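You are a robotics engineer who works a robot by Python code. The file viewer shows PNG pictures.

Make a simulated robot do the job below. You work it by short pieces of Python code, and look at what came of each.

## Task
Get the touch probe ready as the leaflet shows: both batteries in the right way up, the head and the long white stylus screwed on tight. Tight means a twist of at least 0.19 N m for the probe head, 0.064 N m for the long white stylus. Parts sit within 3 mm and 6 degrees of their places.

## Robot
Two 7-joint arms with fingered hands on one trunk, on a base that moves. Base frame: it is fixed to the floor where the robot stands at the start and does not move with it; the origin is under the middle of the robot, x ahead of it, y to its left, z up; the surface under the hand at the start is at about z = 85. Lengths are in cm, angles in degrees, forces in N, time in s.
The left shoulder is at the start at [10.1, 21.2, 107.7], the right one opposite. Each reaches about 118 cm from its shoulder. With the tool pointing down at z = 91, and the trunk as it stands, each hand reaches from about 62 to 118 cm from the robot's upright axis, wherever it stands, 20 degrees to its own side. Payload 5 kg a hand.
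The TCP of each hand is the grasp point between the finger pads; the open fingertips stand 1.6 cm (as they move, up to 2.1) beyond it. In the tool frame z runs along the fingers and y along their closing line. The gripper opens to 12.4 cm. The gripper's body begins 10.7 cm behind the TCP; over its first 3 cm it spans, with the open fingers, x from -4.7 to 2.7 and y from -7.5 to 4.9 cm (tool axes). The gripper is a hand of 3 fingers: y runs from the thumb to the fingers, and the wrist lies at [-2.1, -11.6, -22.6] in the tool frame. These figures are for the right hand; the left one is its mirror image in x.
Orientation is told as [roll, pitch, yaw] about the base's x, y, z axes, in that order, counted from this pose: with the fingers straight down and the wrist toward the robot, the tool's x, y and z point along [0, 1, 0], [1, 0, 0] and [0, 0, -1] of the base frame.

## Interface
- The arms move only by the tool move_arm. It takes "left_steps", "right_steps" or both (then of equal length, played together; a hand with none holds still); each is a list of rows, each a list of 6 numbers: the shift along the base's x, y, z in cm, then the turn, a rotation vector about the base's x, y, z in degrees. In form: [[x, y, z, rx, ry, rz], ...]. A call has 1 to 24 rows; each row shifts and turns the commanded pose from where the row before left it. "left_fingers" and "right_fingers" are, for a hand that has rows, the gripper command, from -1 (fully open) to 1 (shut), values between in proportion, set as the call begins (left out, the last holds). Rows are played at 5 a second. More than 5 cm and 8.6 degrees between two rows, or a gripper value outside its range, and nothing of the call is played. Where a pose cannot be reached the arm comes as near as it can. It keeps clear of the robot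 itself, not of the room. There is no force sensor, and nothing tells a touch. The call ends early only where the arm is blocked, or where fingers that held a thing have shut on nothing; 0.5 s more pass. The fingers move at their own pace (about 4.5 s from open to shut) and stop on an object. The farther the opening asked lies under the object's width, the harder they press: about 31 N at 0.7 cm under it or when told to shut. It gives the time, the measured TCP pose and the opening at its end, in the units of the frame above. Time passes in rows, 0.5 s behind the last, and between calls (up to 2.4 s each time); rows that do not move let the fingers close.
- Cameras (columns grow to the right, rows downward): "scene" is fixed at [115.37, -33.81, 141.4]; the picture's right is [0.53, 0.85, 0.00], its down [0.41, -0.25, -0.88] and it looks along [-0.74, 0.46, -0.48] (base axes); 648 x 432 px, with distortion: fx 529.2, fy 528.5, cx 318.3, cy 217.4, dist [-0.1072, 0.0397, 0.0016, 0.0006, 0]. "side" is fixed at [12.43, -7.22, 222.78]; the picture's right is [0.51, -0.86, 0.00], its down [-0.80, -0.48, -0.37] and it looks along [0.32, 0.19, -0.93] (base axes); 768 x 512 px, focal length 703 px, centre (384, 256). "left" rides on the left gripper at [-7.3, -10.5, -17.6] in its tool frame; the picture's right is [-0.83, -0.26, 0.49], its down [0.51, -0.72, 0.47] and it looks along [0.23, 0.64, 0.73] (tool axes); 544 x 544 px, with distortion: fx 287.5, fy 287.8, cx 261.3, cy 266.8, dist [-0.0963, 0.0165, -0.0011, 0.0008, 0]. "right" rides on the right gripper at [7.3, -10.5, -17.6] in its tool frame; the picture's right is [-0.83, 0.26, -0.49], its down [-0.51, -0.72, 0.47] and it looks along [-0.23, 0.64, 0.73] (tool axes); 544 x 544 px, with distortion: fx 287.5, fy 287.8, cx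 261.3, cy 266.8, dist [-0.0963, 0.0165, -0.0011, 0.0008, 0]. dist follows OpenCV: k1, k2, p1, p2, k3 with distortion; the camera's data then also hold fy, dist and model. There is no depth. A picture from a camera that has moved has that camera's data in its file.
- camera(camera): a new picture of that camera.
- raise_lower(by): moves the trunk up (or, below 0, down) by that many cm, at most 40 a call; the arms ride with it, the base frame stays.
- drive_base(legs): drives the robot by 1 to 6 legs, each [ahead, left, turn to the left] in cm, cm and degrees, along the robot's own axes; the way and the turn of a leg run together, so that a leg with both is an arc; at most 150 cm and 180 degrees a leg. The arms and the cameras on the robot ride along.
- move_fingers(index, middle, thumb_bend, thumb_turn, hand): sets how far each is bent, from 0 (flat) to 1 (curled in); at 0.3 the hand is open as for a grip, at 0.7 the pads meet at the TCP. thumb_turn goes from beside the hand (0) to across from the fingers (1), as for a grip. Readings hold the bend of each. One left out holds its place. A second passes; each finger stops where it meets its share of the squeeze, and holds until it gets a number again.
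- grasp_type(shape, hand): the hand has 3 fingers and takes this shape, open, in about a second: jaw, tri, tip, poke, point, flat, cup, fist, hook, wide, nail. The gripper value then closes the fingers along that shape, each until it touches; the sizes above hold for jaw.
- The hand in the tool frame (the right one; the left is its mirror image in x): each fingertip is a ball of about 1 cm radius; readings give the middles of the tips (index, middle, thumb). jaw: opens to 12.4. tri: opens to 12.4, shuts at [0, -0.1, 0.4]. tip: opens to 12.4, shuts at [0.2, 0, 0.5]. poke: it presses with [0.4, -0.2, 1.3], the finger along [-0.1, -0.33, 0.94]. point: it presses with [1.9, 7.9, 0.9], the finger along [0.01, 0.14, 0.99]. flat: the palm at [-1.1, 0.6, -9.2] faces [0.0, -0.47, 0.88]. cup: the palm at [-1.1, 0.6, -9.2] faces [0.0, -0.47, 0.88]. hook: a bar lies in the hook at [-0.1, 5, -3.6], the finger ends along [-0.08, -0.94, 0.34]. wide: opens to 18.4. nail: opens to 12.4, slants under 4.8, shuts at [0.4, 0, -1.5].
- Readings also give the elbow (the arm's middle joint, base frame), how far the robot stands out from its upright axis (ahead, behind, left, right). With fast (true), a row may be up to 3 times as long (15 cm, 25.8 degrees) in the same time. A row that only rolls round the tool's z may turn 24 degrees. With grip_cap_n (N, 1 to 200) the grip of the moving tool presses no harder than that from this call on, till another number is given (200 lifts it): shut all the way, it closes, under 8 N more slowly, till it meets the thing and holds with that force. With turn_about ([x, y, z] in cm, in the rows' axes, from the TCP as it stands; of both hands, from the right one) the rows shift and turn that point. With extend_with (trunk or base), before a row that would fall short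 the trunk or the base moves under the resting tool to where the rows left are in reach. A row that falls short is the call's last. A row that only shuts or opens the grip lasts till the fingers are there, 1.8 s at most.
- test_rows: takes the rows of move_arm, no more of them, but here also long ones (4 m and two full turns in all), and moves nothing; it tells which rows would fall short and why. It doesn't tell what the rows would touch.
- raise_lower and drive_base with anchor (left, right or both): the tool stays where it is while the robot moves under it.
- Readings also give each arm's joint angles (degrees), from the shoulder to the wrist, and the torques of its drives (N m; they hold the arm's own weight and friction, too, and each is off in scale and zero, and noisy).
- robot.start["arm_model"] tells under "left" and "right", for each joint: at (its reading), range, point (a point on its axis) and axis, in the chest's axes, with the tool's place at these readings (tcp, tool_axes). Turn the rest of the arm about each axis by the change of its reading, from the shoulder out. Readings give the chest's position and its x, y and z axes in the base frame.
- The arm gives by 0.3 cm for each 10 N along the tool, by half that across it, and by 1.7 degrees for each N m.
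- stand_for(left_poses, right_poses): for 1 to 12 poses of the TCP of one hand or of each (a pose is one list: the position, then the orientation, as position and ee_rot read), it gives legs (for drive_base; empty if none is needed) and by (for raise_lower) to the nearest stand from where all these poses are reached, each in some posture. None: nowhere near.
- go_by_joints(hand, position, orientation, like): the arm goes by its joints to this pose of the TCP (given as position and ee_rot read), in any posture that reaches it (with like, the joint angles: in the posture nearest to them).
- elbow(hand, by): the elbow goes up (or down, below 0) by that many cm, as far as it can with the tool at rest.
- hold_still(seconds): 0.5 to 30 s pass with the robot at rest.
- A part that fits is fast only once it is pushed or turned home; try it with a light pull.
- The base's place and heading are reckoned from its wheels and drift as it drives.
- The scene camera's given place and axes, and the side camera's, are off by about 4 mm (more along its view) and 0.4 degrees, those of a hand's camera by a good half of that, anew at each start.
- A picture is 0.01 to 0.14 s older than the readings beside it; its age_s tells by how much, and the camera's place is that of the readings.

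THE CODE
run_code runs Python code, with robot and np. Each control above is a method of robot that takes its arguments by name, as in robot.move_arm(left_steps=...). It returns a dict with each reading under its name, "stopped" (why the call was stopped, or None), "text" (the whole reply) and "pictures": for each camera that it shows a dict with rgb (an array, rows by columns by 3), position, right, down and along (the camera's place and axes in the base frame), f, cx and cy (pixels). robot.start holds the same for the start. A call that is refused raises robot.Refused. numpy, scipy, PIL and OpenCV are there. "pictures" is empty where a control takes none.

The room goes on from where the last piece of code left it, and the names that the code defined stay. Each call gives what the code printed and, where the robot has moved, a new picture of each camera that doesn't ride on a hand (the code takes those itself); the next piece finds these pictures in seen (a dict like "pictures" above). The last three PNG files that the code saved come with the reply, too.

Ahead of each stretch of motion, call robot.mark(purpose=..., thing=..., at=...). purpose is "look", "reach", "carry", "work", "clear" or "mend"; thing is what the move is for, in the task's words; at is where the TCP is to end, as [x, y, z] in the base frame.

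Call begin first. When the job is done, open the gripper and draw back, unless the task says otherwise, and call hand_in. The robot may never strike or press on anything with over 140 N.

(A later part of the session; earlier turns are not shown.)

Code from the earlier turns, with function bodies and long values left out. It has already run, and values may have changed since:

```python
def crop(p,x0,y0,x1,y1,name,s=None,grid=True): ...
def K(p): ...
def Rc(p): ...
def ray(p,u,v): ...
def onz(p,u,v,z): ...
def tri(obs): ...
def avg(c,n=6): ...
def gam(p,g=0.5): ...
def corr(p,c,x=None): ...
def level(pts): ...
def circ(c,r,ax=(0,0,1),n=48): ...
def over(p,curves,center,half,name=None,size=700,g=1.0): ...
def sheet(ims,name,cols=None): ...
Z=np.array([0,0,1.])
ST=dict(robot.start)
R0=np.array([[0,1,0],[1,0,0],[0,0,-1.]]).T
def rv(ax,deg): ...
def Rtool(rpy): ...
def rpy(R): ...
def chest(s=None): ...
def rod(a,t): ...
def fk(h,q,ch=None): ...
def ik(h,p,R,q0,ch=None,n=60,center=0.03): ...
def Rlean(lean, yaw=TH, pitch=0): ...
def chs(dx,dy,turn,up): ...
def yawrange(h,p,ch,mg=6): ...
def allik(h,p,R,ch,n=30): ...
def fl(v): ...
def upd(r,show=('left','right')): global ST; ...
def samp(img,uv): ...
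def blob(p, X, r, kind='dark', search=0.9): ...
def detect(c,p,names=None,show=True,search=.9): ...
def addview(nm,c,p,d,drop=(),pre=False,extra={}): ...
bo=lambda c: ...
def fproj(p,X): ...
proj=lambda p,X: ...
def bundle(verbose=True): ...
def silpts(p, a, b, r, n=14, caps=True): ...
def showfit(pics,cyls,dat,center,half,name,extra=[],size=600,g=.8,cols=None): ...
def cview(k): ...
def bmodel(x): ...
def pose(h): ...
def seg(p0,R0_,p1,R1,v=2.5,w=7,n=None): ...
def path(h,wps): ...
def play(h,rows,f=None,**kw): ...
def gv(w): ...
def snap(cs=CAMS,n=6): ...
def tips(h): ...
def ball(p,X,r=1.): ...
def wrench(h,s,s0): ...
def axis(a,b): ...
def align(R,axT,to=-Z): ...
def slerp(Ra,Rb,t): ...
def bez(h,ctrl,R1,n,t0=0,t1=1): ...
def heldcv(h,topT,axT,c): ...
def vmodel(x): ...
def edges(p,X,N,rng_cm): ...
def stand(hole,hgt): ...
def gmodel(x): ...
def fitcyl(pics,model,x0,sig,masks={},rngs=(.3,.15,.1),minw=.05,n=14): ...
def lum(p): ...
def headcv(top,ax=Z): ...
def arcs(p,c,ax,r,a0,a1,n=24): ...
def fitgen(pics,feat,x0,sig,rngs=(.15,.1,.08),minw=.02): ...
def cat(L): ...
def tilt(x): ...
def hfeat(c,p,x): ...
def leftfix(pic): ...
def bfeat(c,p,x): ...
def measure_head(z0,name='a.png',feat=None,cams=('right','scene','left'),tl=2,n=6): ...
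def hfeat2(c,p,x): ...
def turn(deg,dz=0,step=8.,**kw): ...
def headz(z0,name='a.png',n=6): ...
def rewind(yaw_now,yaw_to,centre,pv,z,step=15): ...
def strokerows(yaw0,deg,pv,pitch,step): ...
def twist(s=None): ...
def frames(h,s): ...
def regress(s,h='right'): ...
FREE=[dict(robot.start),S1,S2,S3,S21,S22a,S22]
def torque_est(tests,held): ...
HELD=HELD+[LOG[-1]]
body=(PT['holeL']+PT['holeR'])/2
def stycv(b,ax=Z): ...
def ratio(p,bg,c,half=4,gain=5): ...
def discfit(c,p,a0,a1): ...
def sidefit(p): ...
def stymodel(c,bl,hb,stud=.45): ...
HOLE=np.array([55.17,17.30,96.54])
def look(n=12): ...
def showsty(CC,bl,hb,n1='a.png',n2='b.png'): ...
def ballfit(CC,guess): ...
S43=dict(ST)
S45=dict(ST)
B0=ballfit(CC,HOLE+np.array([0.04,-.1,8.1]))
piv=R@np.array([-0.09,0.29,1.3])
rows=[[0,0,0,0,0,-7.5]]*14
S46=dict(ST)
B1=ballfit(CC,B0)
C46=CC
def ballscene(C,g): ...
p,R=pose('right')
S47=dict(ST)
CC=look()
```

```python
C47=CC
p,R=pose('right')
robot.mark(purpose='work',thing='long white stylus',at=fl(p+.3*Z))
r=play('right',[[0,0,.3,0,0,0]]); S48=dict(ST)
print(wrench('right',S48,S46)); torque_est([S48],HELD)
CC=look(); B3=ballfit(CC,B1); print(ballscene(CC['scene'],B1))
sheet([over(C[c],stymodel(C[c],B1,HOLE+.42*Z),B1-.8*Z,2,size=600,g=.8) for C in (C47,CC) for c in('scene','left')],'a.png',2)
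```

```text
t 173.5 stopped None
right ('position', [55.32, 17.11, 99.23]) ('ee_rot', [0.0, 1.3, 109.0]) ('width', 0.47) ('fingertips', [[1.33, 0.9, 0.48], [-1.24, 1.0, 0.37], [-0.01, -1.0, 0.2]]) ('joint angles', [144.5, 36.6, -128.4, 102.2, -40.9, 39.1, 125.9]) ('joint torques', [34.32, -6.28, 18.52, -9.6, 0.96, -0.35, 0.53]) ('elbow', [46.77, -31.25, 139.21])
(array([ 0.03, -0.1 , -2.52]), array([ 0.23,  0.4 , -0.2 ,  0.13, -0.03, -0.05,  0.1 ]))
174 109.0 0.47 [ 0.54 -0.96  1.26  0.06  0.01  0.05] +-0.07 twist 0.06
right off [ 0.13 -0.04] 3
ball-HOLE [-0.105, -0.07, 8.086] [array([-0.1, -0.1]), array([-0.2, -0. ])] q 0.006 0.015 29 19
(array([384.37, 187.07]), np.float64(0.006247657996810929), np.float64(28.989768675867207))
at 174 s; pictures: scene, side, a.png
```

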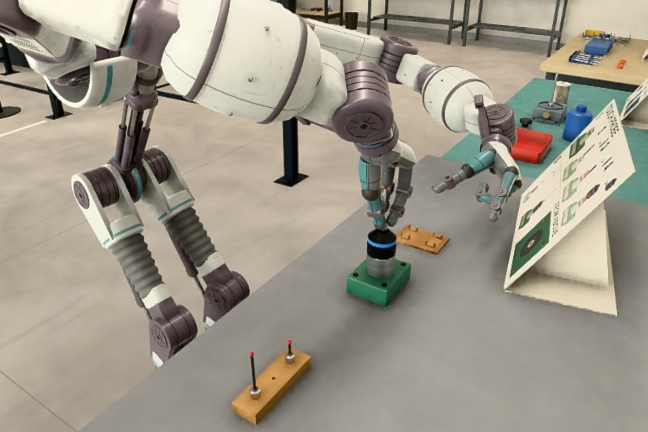

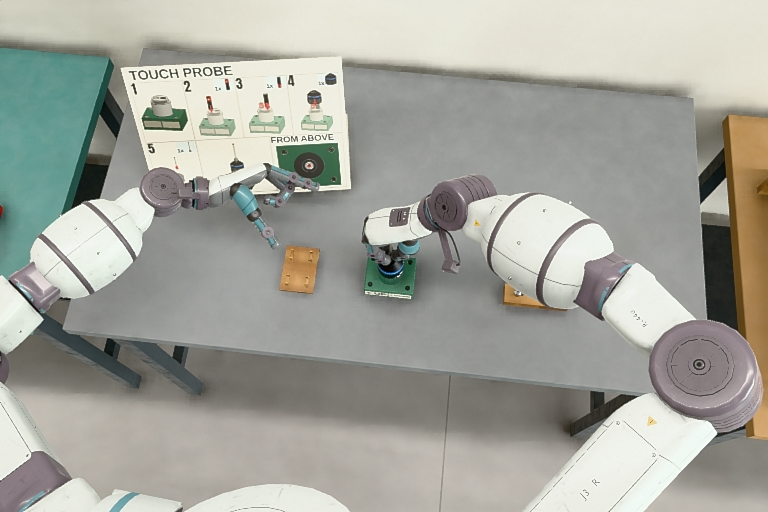

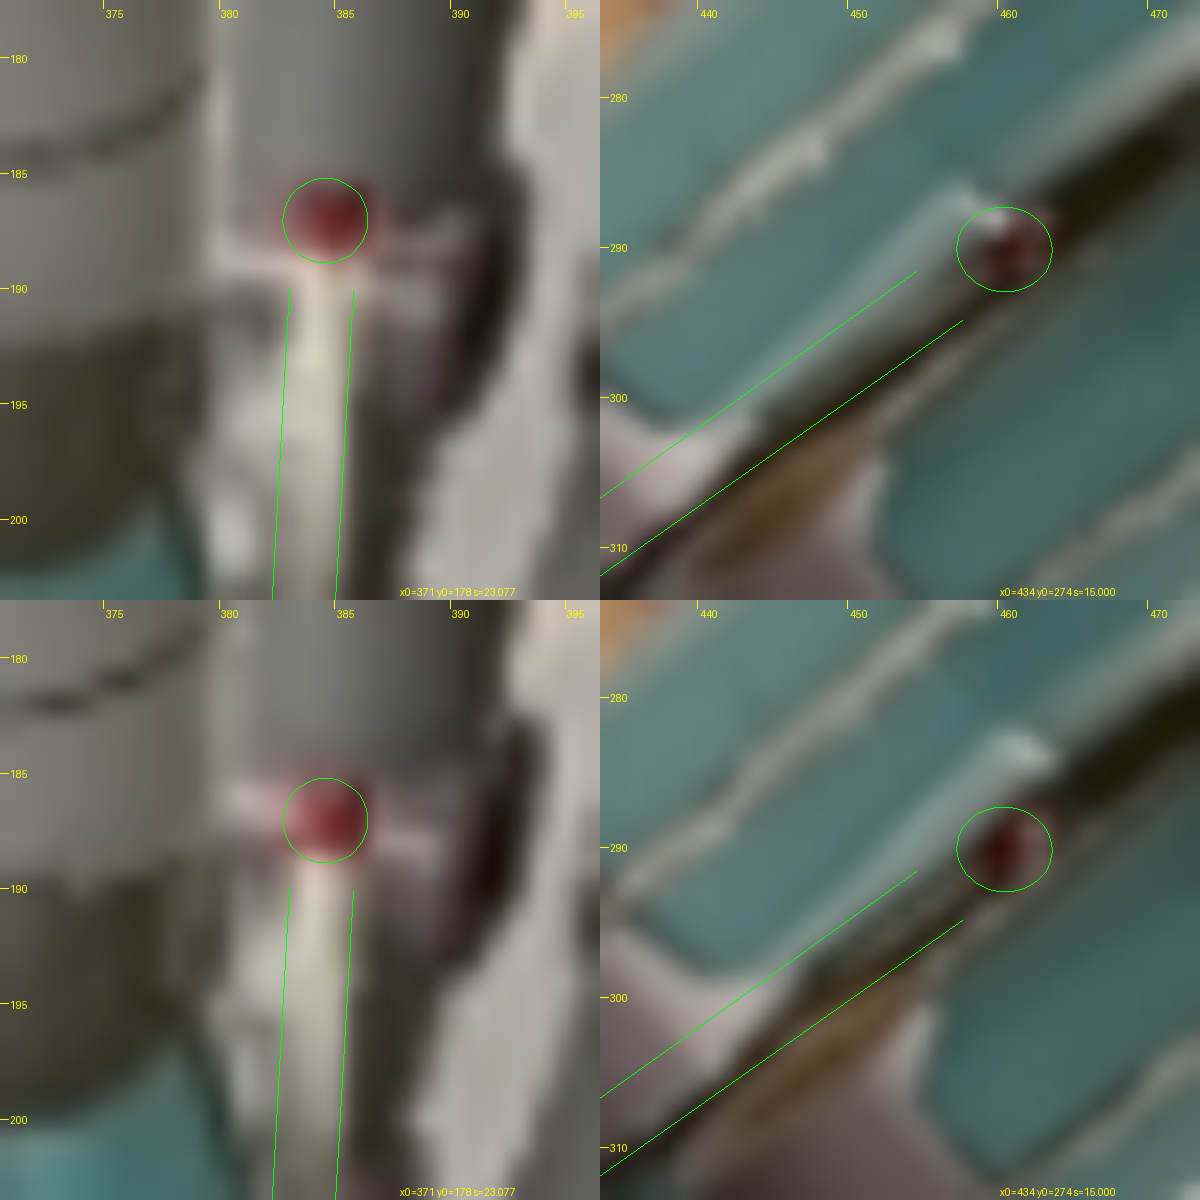

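```python
CEN=np.array([55.23,17.22]); PV=np.array([-0.04,0.25]); print('body',body)
endp=np.r_[CEN,98.15]-rv(Z,60)@R0@np.r_[PV,0]
robot.mark(purpose='reach',thing='long white stylus',at=fl(endp))
r=play('right',[[0,0,0,0,0,0]],f=gv(2.6))
Cs=corr(avg('scene',6),'scene'); b=ballscene(Cs,B1); print(b)
if np.linalg.norm(b[0]-[384.5,187.1])<1.5 and b[2]>15:
    rows=rewind(-251,60,CEN,PV,99.15)
    n=len(rows)-1
    for q in rows[-5:]: q[2]+=-0.2
    print(len(rows),rows[0])
    r=play('right',rows); S49=dict(ST)
    CC=look(); B4=ballfit(CC,B1); showsty(CC,B4,HOLE+.4*Z,n2=None)
    p,R=pose('right'); print('target',endp,'hole in tool',R.T@(HOLE-p)); print(tips('right')-HOLE)
```

```text
body [55.16 17.32 93.06]
t 174.5 stopped None
right ('position', [55.23, 17.06, 99.25]) ('ee_rot', [0.0, 1.4, 109.0]) ('width', 2.51) ('fingertips', [[1.36, 2.24, 0.57], [-1.24, 2.33, 0.53], [0.03, -2.27, 0.45]]) ('joint angles', [144.5, 36.6, -128.4, 102.2, -40.9, 39.1, 125.9]) ('joint torques', [34.42, -5.34, 18.65, -10.47, 0.87, -0.35, 0.45]) ('elbow', [46.77, -31.25, 139.21])
(array([384.51, 187.03]), np.float64(0.007125030411526601), np.float64(37.53067664806462))
22 [0.06940225395371158, -0.08348167722878941, -0.09999999999999432, 1.2986506788692815, 0.5246889324618201, 5.999701362795215]
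Traceback (most recent call last):
  File "code83", line 11, in <module>
    r=play('right',rows); S49=dict(ST)
  File "code17", line 16, in play
    r=upd(robot.move_arm(**a,**kw),[h])
          ~~~~~~~~~~~~~~^^^^^^^^^^
Refused: row 18 steps farther than a row can; nothing moved
at 175 s; pictures: scene, side
```

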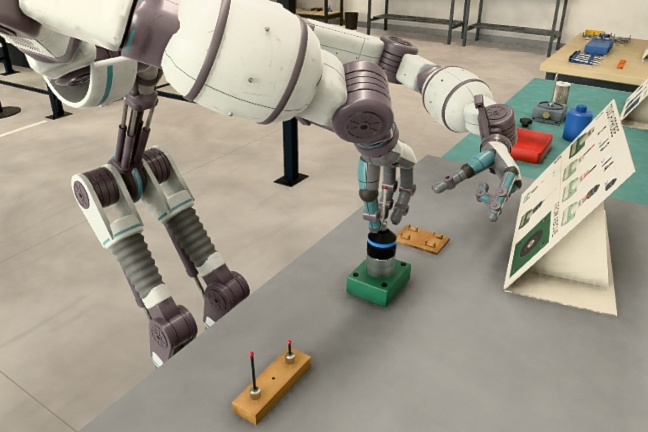

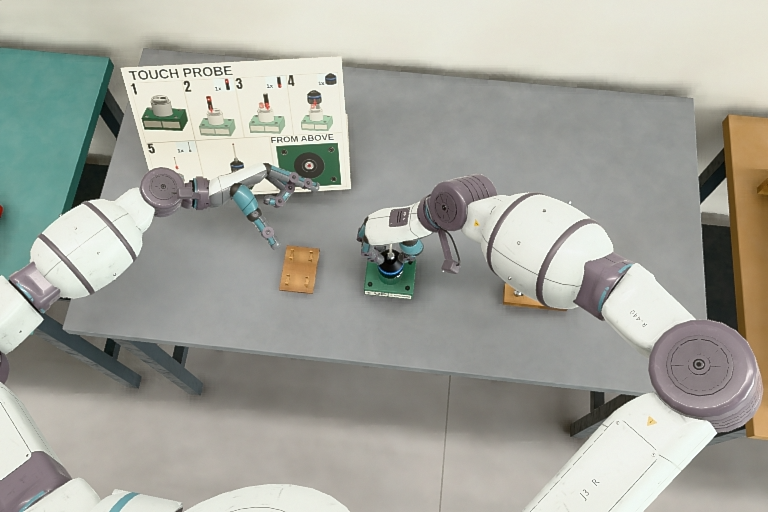

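```python
rows=rewind(-251,53,CEN,PV,99.15)
last=strokerows(53,7,PV,0,8)[0]; last[2]=-1.0; rows.append(last)
r=play('right',rows); S49=dict(ST)
CC=look(); B4=ballfit(CC,B1); showsty(CC,B4,HOLE+.4*Z,n2=None)
p,R=pose('right'); print('target',endp,'hole in tool',R.T@(HOLE-p)); print(tips('right')-HOLE)
```

```text
t 179.7 stopped None
right ('position', [55.19, 16.95, 98.07]) ('ee_rot', [-0.3, 0.0, 60.1]) ('width', 2.49) ('fingertips', [[1.36, 2.24, 0.57], [-1.24, 2.33, 0.53], [0.03, -2.27, 0.45]]) ('joint angles', [143.4, 41.2, -125.1, 117.2, -109.0, 36.4, -132.9]) ('joint torques', [31.56, -6.69, 18.96, -8.66, 0.02, -0.7, 0.49]) ('elbow', [46.51, -34.45, 137.87])
right off [0.07 0.03] 3
ball-HOLE [-0.031, -0.021, 8.072] [array([0., 0.]), array([0., 0.])] q 0.008 0.011 29 15
target [55.07 17.02 98.15] hole in tool [0.2  0.29 1.53]
[[-0.04  2.27  0.95]
 [ 2.26  1.05  1.01]
 [-1.14 -2.3   1.08]]
at 180 s; pictures: scene, side, a.png
```

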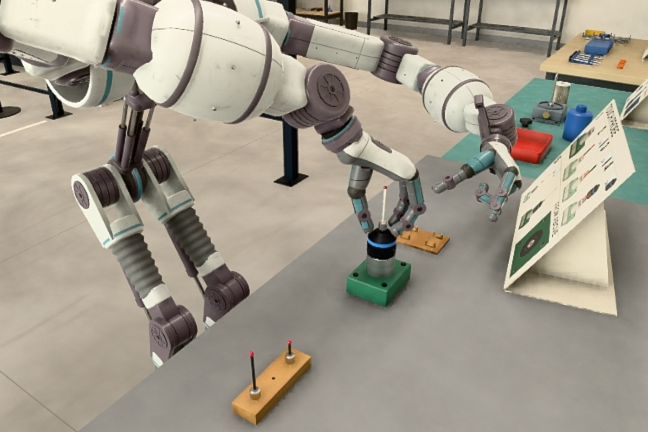

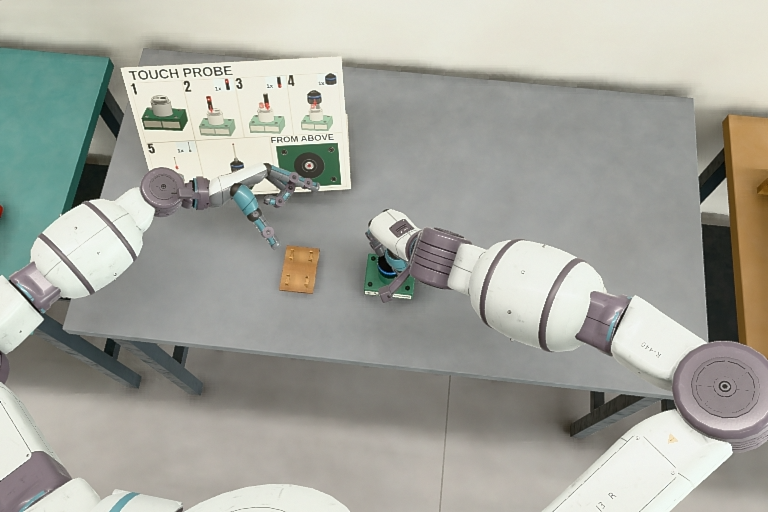

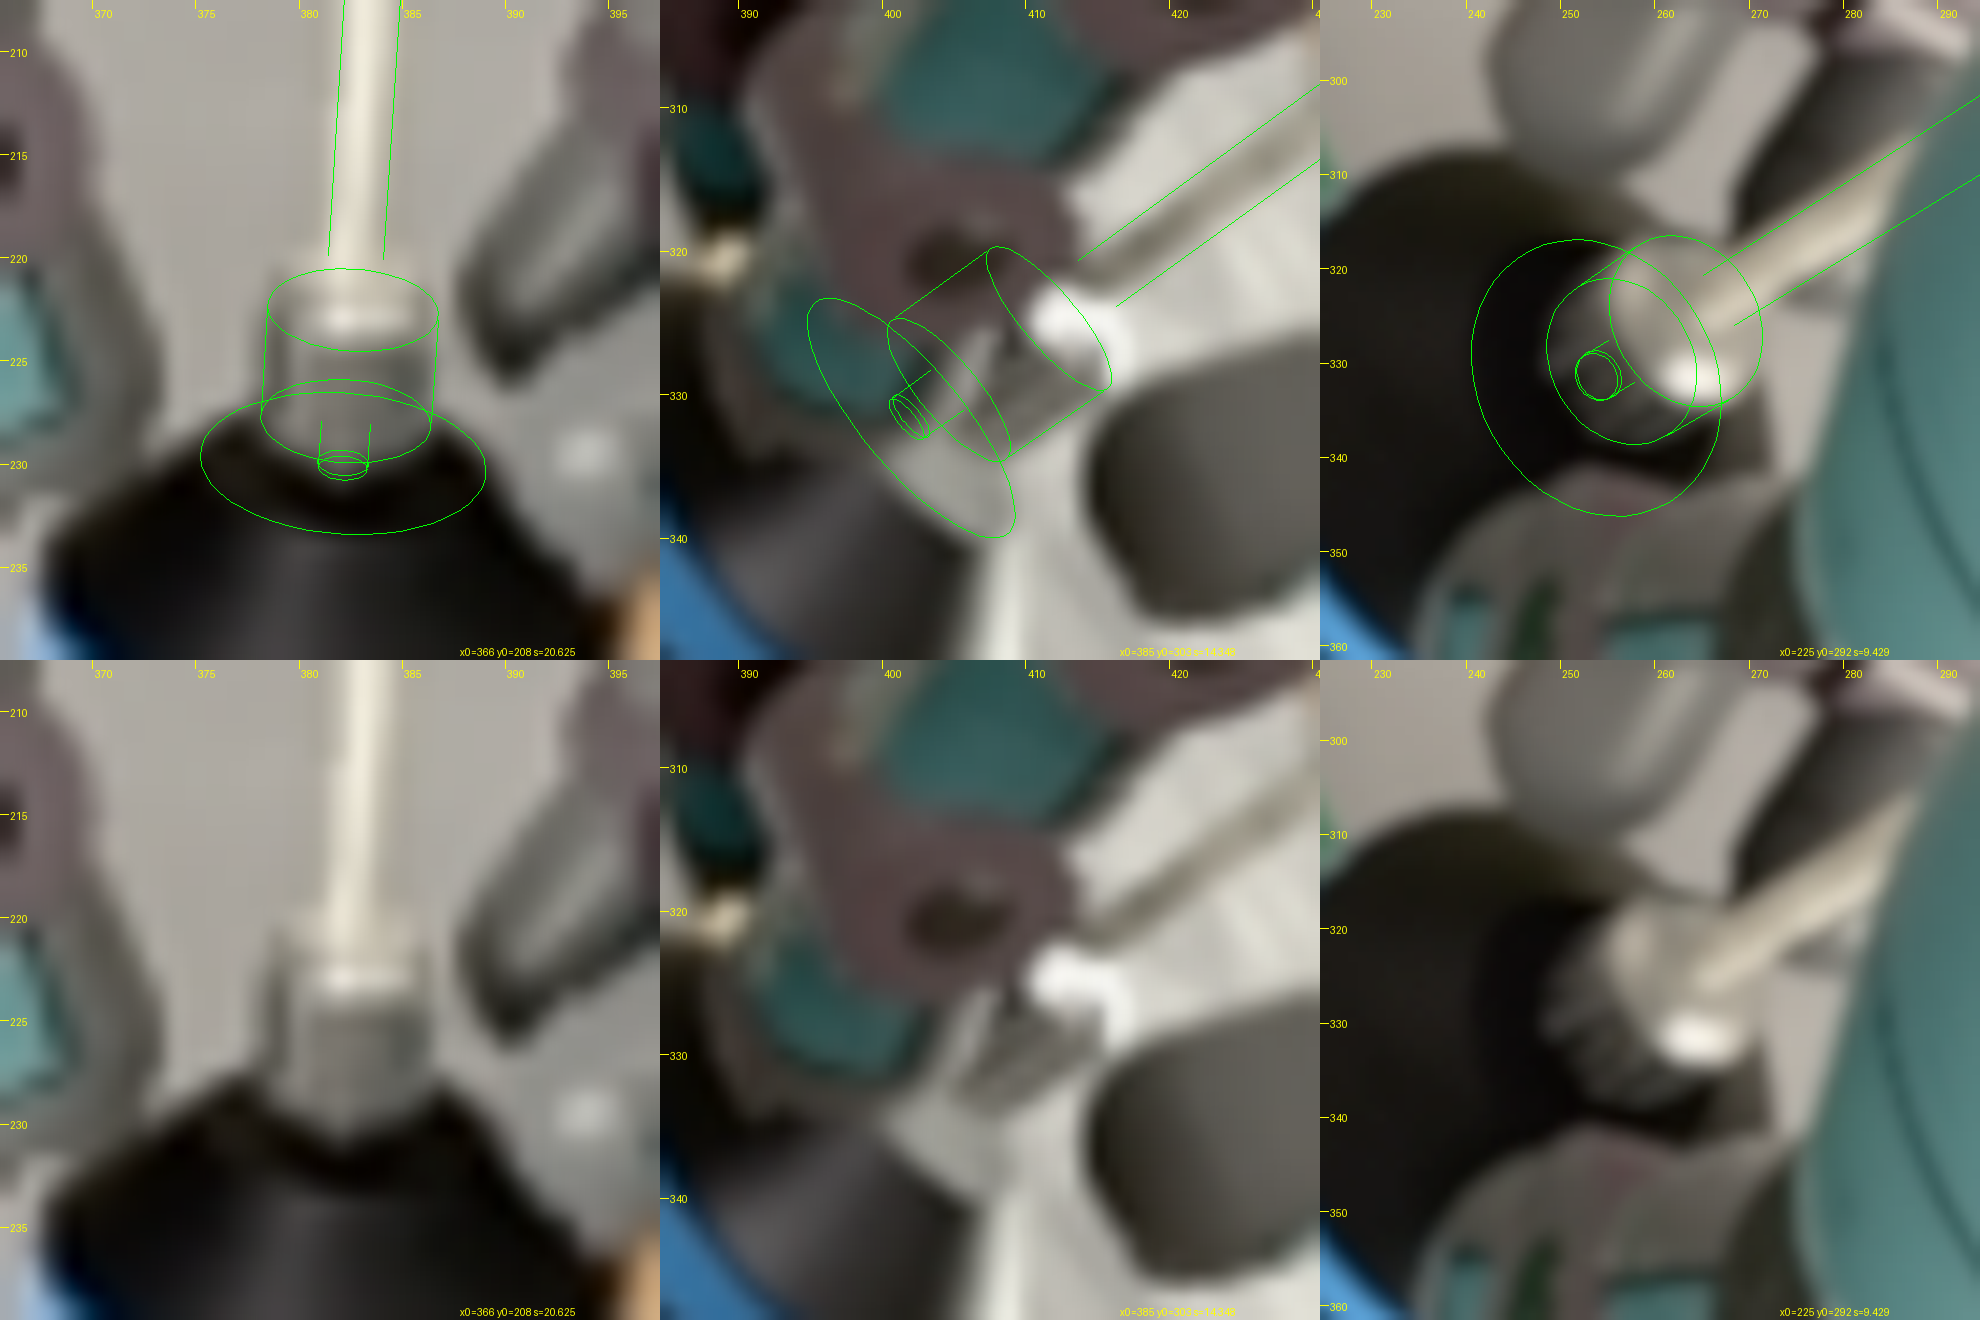

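```python
C49=CC
def circum():
    t=np.array(ST['right_fingertips'])[:,:2]; A=2*(t[1:]-t[0]); c=np.linalg.solve(A,(t[1:]**2).sum(1)-(t[0]**2).sum()); return c,np.linalg.norm(t[0]-c)
r=play('right',[[-.11,.12,.05,0,0,0],[0]*6],f=1,grip_cap_n=8); S50=dict(ST)
print(circum(),twist(),wrench('right',S50,S49))
CC=look(); B5=ballfit(CC,B4); showsty(CC,B5,HOLE+.4*Z,n2=None)
```

```text
t 180.6 stopped None
right ('position', [55.13, 17.21, 98.12]) ('ee_rot', [-0.2, 0.0, 60.1]) ('width', 0.93) ('fingertips', [[1.38, 1.27, 0.46], [-1.28, 1.7, 0.47], [0.08, -1.49, 0.4]]) ('joint angles', [143.4, 41.2, -125.0, 117.3, -109.2, 36.4, -132.5]) ('joint torques', [31.76, -5.55, 18.5, -8.34, 0.04, -0.64, 0.52]) ('elbow', [46.51, -34.45, 137.87])
(array([-0.14,  0.3 ]), np.float64(1.8041275272488504)) -0.03000000000000007 (array([ 0.34,  0.75, -0.26]), array([ 0.19,  0.95, -0.31,  0.15, -0.03, -0.05,  0.04]))
right off [ 0.01 -0.18] 4
ball-HOLE [0.12, -0.112, 8.098] [array([0.3, 0.4]), array([0.8, 0.1])] q 0.007 0.032 29 7
at 181 s; pictures: scene, side, a.png
```

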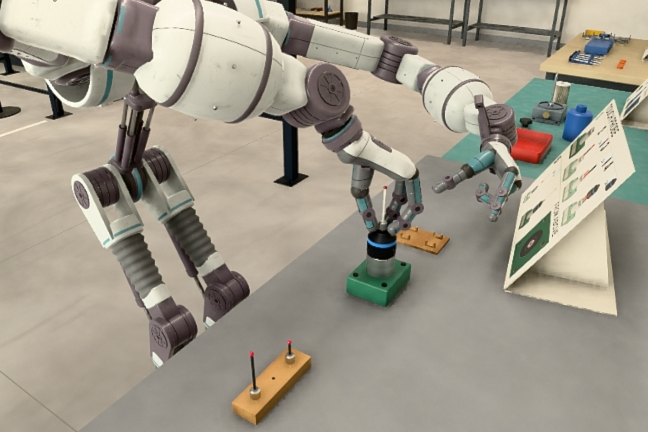

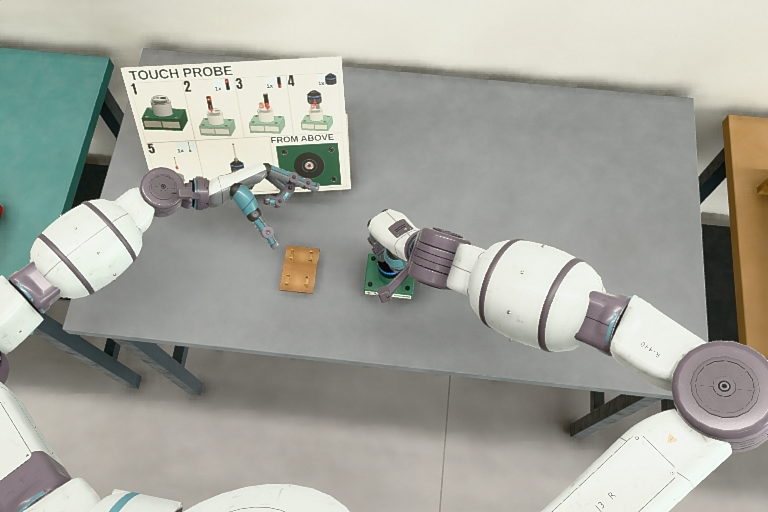

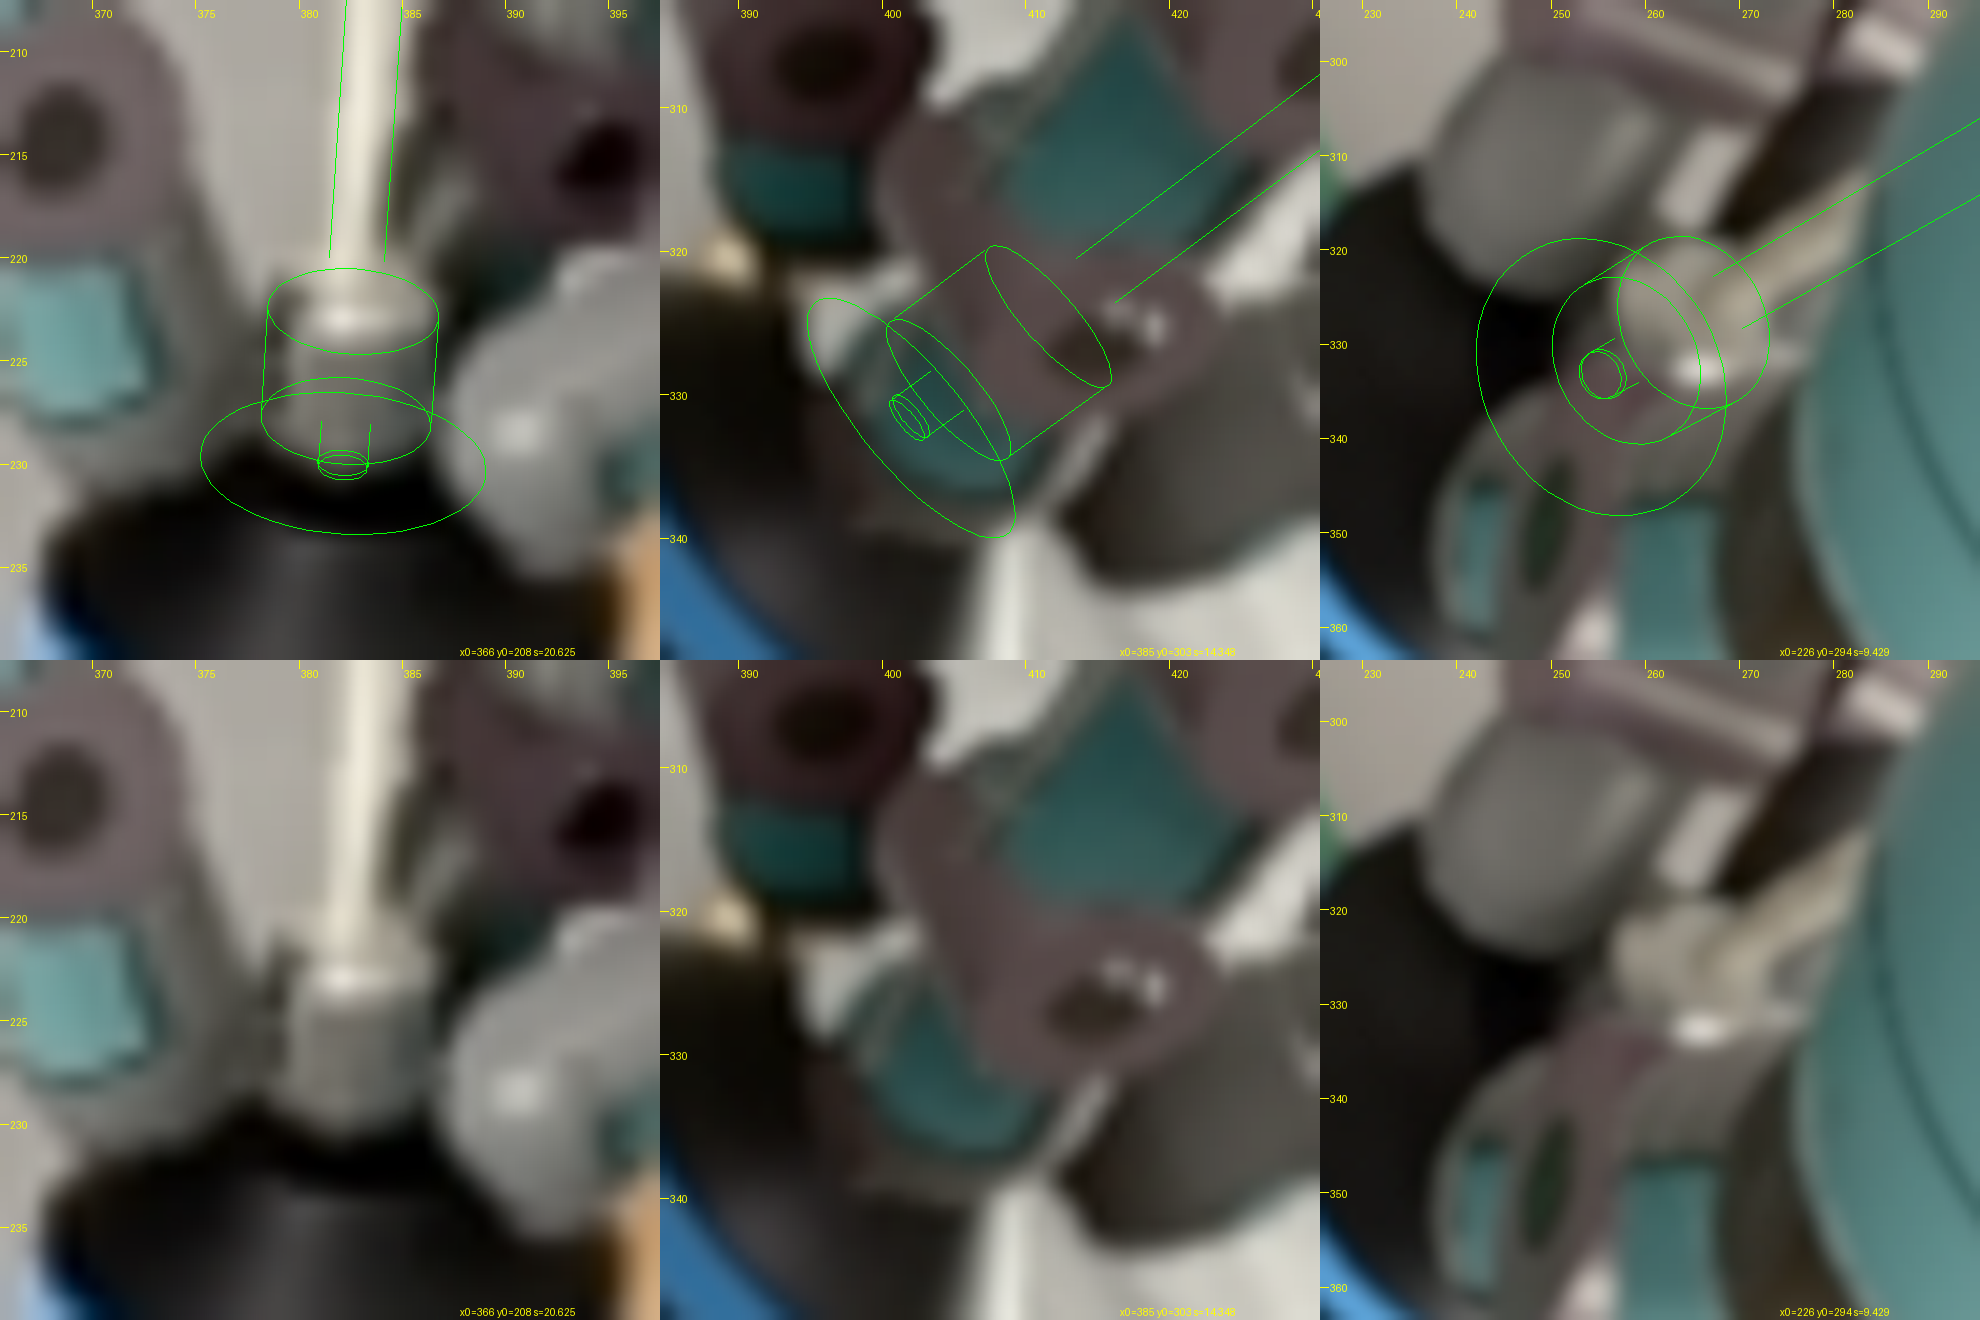

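```python
r=robot.camera(camera='right'); print([k for k in r.keys()])
if 'right_fingertips' in r: upd(r,['right']); print(circum(),twist(),wrench('right',ST,S49),ST['right_bend'])
```

```text
['stopped', 'text', 'taken', 'pictures']
at 181 s; pictures: none, as the robot has not moved
```

```python
def hole_in_tool(C):
    Rc=np.c_[C['right'],C['down'],C['along']]
    Mt=np.c_[[-0.83,0.26,-0.49],[-0.51,-0.72,0.47],[-0.23,0.64,0.73]]
    return Rc.T@(HOLE+1.1*Z-C['position'])
for C,S in((C46,S46),(C49,S49),(CC,S50)):
    R=Rtool(S['right_ee_rot']); c=C['right']; pt=c['position']-R@np.array([7.3,-10.5,-17.6])
    print(pt,S['right_position'],R.T@(HOLE+1.1*Z-pt),hole_in_tool(c))
```

```text
[55.13 17.14 98.56] [55.25, 16.89, 98.71] [-0.09  0.16  0.92] [-0.22  4.86 22.08]
[55.15 17.21 97.9 ] [55.19, 16.95, 98.07] [0.03 0.08 0.26] [-0.01  4.52 21.53]
[55.08 17.42 97.9 ] [55.13, 17.21, 98.12] [-0.14 -0.06  0.26] [ 0.1   4.66 21.49]
at 181 s; pictures: none, as the robot has not moved
```

```python
p,R=pose('right'); pv=np.array([-0.08,0.14])
c=p+R@np.r_[pv,0]
robot.mark(purpose='work',thing='long white stylus',at=fl(c-rv(Z,-252)@R0@np.r_[pv,0]-.08*Z))
r=play('right',strokerows(60,-192,pv,.1,12)); S51=dict(ST)
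print(circum(),twist()); torque_est([S51],HELD)
CC=look(); C51=CC; B6=ballfit(CC,B4); showsty(CC,B6,HOLE+.35*Z,n2=None)
```

```text
t 184.6 stopped None
right ('position', [55.39, 17.22, 98.22]) ('ee_rot', [0.2, 0.0, -131.9]) ('width', 0.44) ('fingertips', [[1.15, 0.7, 0.56], [-1.2, 1.19, 0.39], [-0.1, -1.43, 0.36]]) ('joint angles', [135.5, 15.2, -120.6, 81.2, -50.5, 101.3, 27.7]) ('joint torques', [37.42, 0.52, 15.5, -8.86, 1.21, 1.83, 0.5]) ('elbow', [49.24, -12.38, 136.05])
(array([-0.21,  0.07]), np.float64(1.4993264230401184)) 0.07499999999999998
185 -131.9 0.44 [ 3.32  3.27  1.28 -0.02 -0.05  0.04] +-0.06 twist 0.07
right off [-0.05  0.04] 3
ball-HOLE [-0.084, -0.048, 8.072] [array([-0., -0.]), array([-0., -0.])] q 0.006 0.005 32 27
at 185 s; pictures: scene, side, a.png
```

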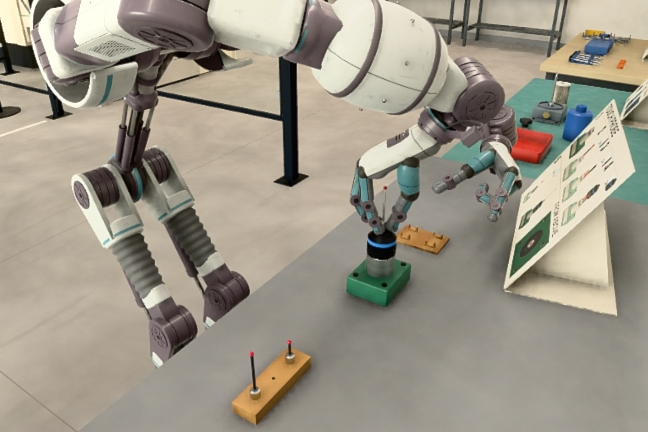

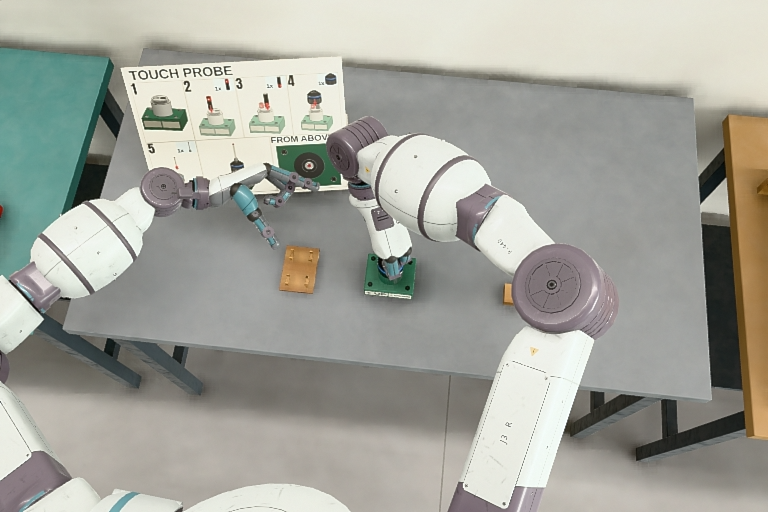

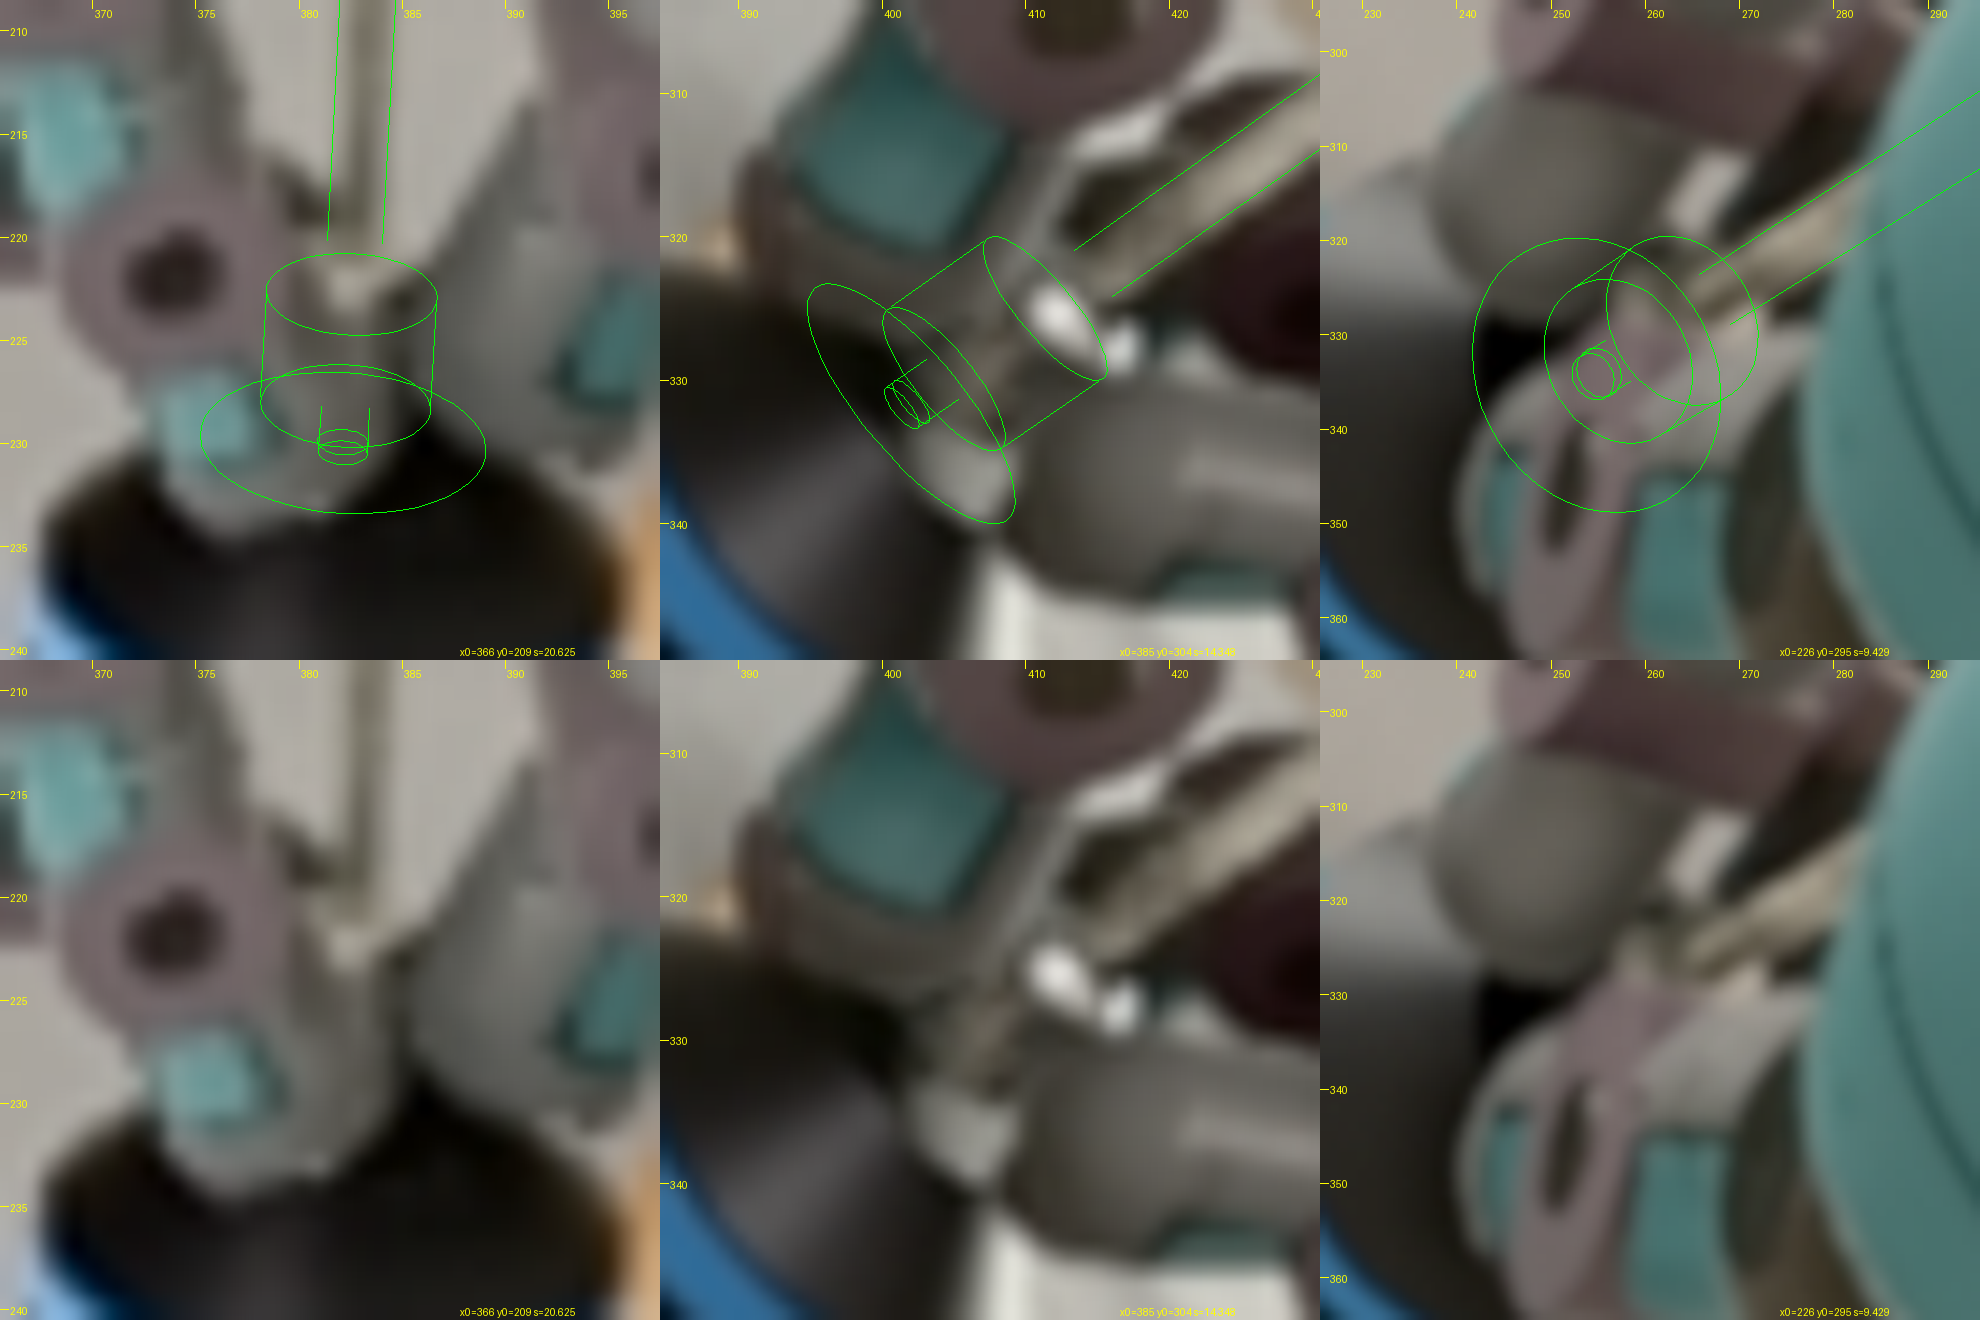

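```python
rows=strokerows(-132,-8,(-0.15,0.13),.1,8)+strokerows(-140,-112,(-0.15,0.13),.1,12); rows[0][0]+=.08; rows[0][1]+=.08
r=play('right',rows); S52=dict(ST)
print(circum(),twist()); torque_est([S52],HELD)
CEN=np.array([55.19,17.30]); PV=np.array([-0.08,0.17])
def regrip_pose(z):
    endp=np.r_[CEN,z]-rv(Z,60)@R0@np.r_[PV,0]
    robot.mark(purpose='reach',thing='long white stylus',at=fl(endp))
    play('right',[[0]*6],f=gv(2.4))
    y=ST['right_ee_rot'][2]; y=y-360 if y>70 else y
    play('right',rewind(y,60,CEN,PV,z,step=18)); print('target',endp)
if abs(twist())<.25:
    regrip_pose(98.1); S53=dict(ST)
    CC=look(); C53=CC; B7=ballfit(CC,B4); showsty(CC,B7,HOLE+.4*Z,n2=None)
    print(ballscene(C49['scene'],B4),ballscene(CC['scene'],B4))
```

```text
t 187.3 stopped None
right ('position', [55.07, 17.0, 98.24]) ('ee_rot', [0.3, 0.3, 108.1]) ('width', 0.28) ('fingertips', [[1.15, 0.7, 0.56], [-1.18, 1.32, 0.41], [-0.13, -1.31, 0.41]]) ('joint angles', [144.2, 36.7, -129.3, 102.7, -39.8, 37.3, 125.3]) ('joint torques', [33.11, -8.54, 19.32, -7.65, 1.33, -0.65, 0.51]) ('elbow', [46.97, -31.12, 138.6])
(array([-0.24,  0.17]), np.float64(1.4853688565079202)) 0.11499999999999999
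187 108.1 0.28 [ 2.64 -4.75  3.1   0.07  0.04 -0.08] +-0.08 twist 0.11
t 188.8 stopped None
right ('position', [55.03, 17.09, 98.14]) ('ee_rot', [-0.1, 0.1, 108.1]) ('width', 2.47) ('fingertips', [[1.19, 2.08, 0.44], [-1.23, 2.23, 0.49], [-0.02, -2.33, 0.3]]) ('joint angles', [144.1, 36.8, -129.4, 102.9, -39.9, 36.7, 125.1]) ('joint torques', [34.36, -5.2, 18.67, -10.03, 0.95, -0.39, 0.4]) ('elbow', [46.63, -31.26, 138.84])
t 193.1 stopped None
right ('position', [55.01, 17.29, 98.02]) ('ee_rot', [-0.5, 0.2, 60.1]) ('width', 2.44) ('fingertips', [[1.23, 2.18, 0.47], [-1.23, 2.23, 0.49], [-0.02, -2.33, 0.3]]) ('joint angles', [145.9, 39.4, -128.1, 117.0, -108.6, 34.4, -131.5]) ('joint torques', [31.92, -5.53, 18.3, -9.37, 0.09, -0.64, 0.44]) ('elbow', [46.14, -33.52, 139.45])
target [55.04 17.19 98.1 ]
right off [ 0.04 -0.09] 3
ball-HOLE [0.003, -0.084, 8.01] [array([0.1, 0.1]), array([0.2, 0. ])] q 0.01 0.01 38 19
(array([384.81, 187.14]), np.float64(0.007599423839308483), np.float64(28.87723506688666)) (array([384.56, 187.6 ]), np.float64(0.00953282386343436), np.float64(38.36323077343239))
at 193 s; pictures: scene, side, a.png
```

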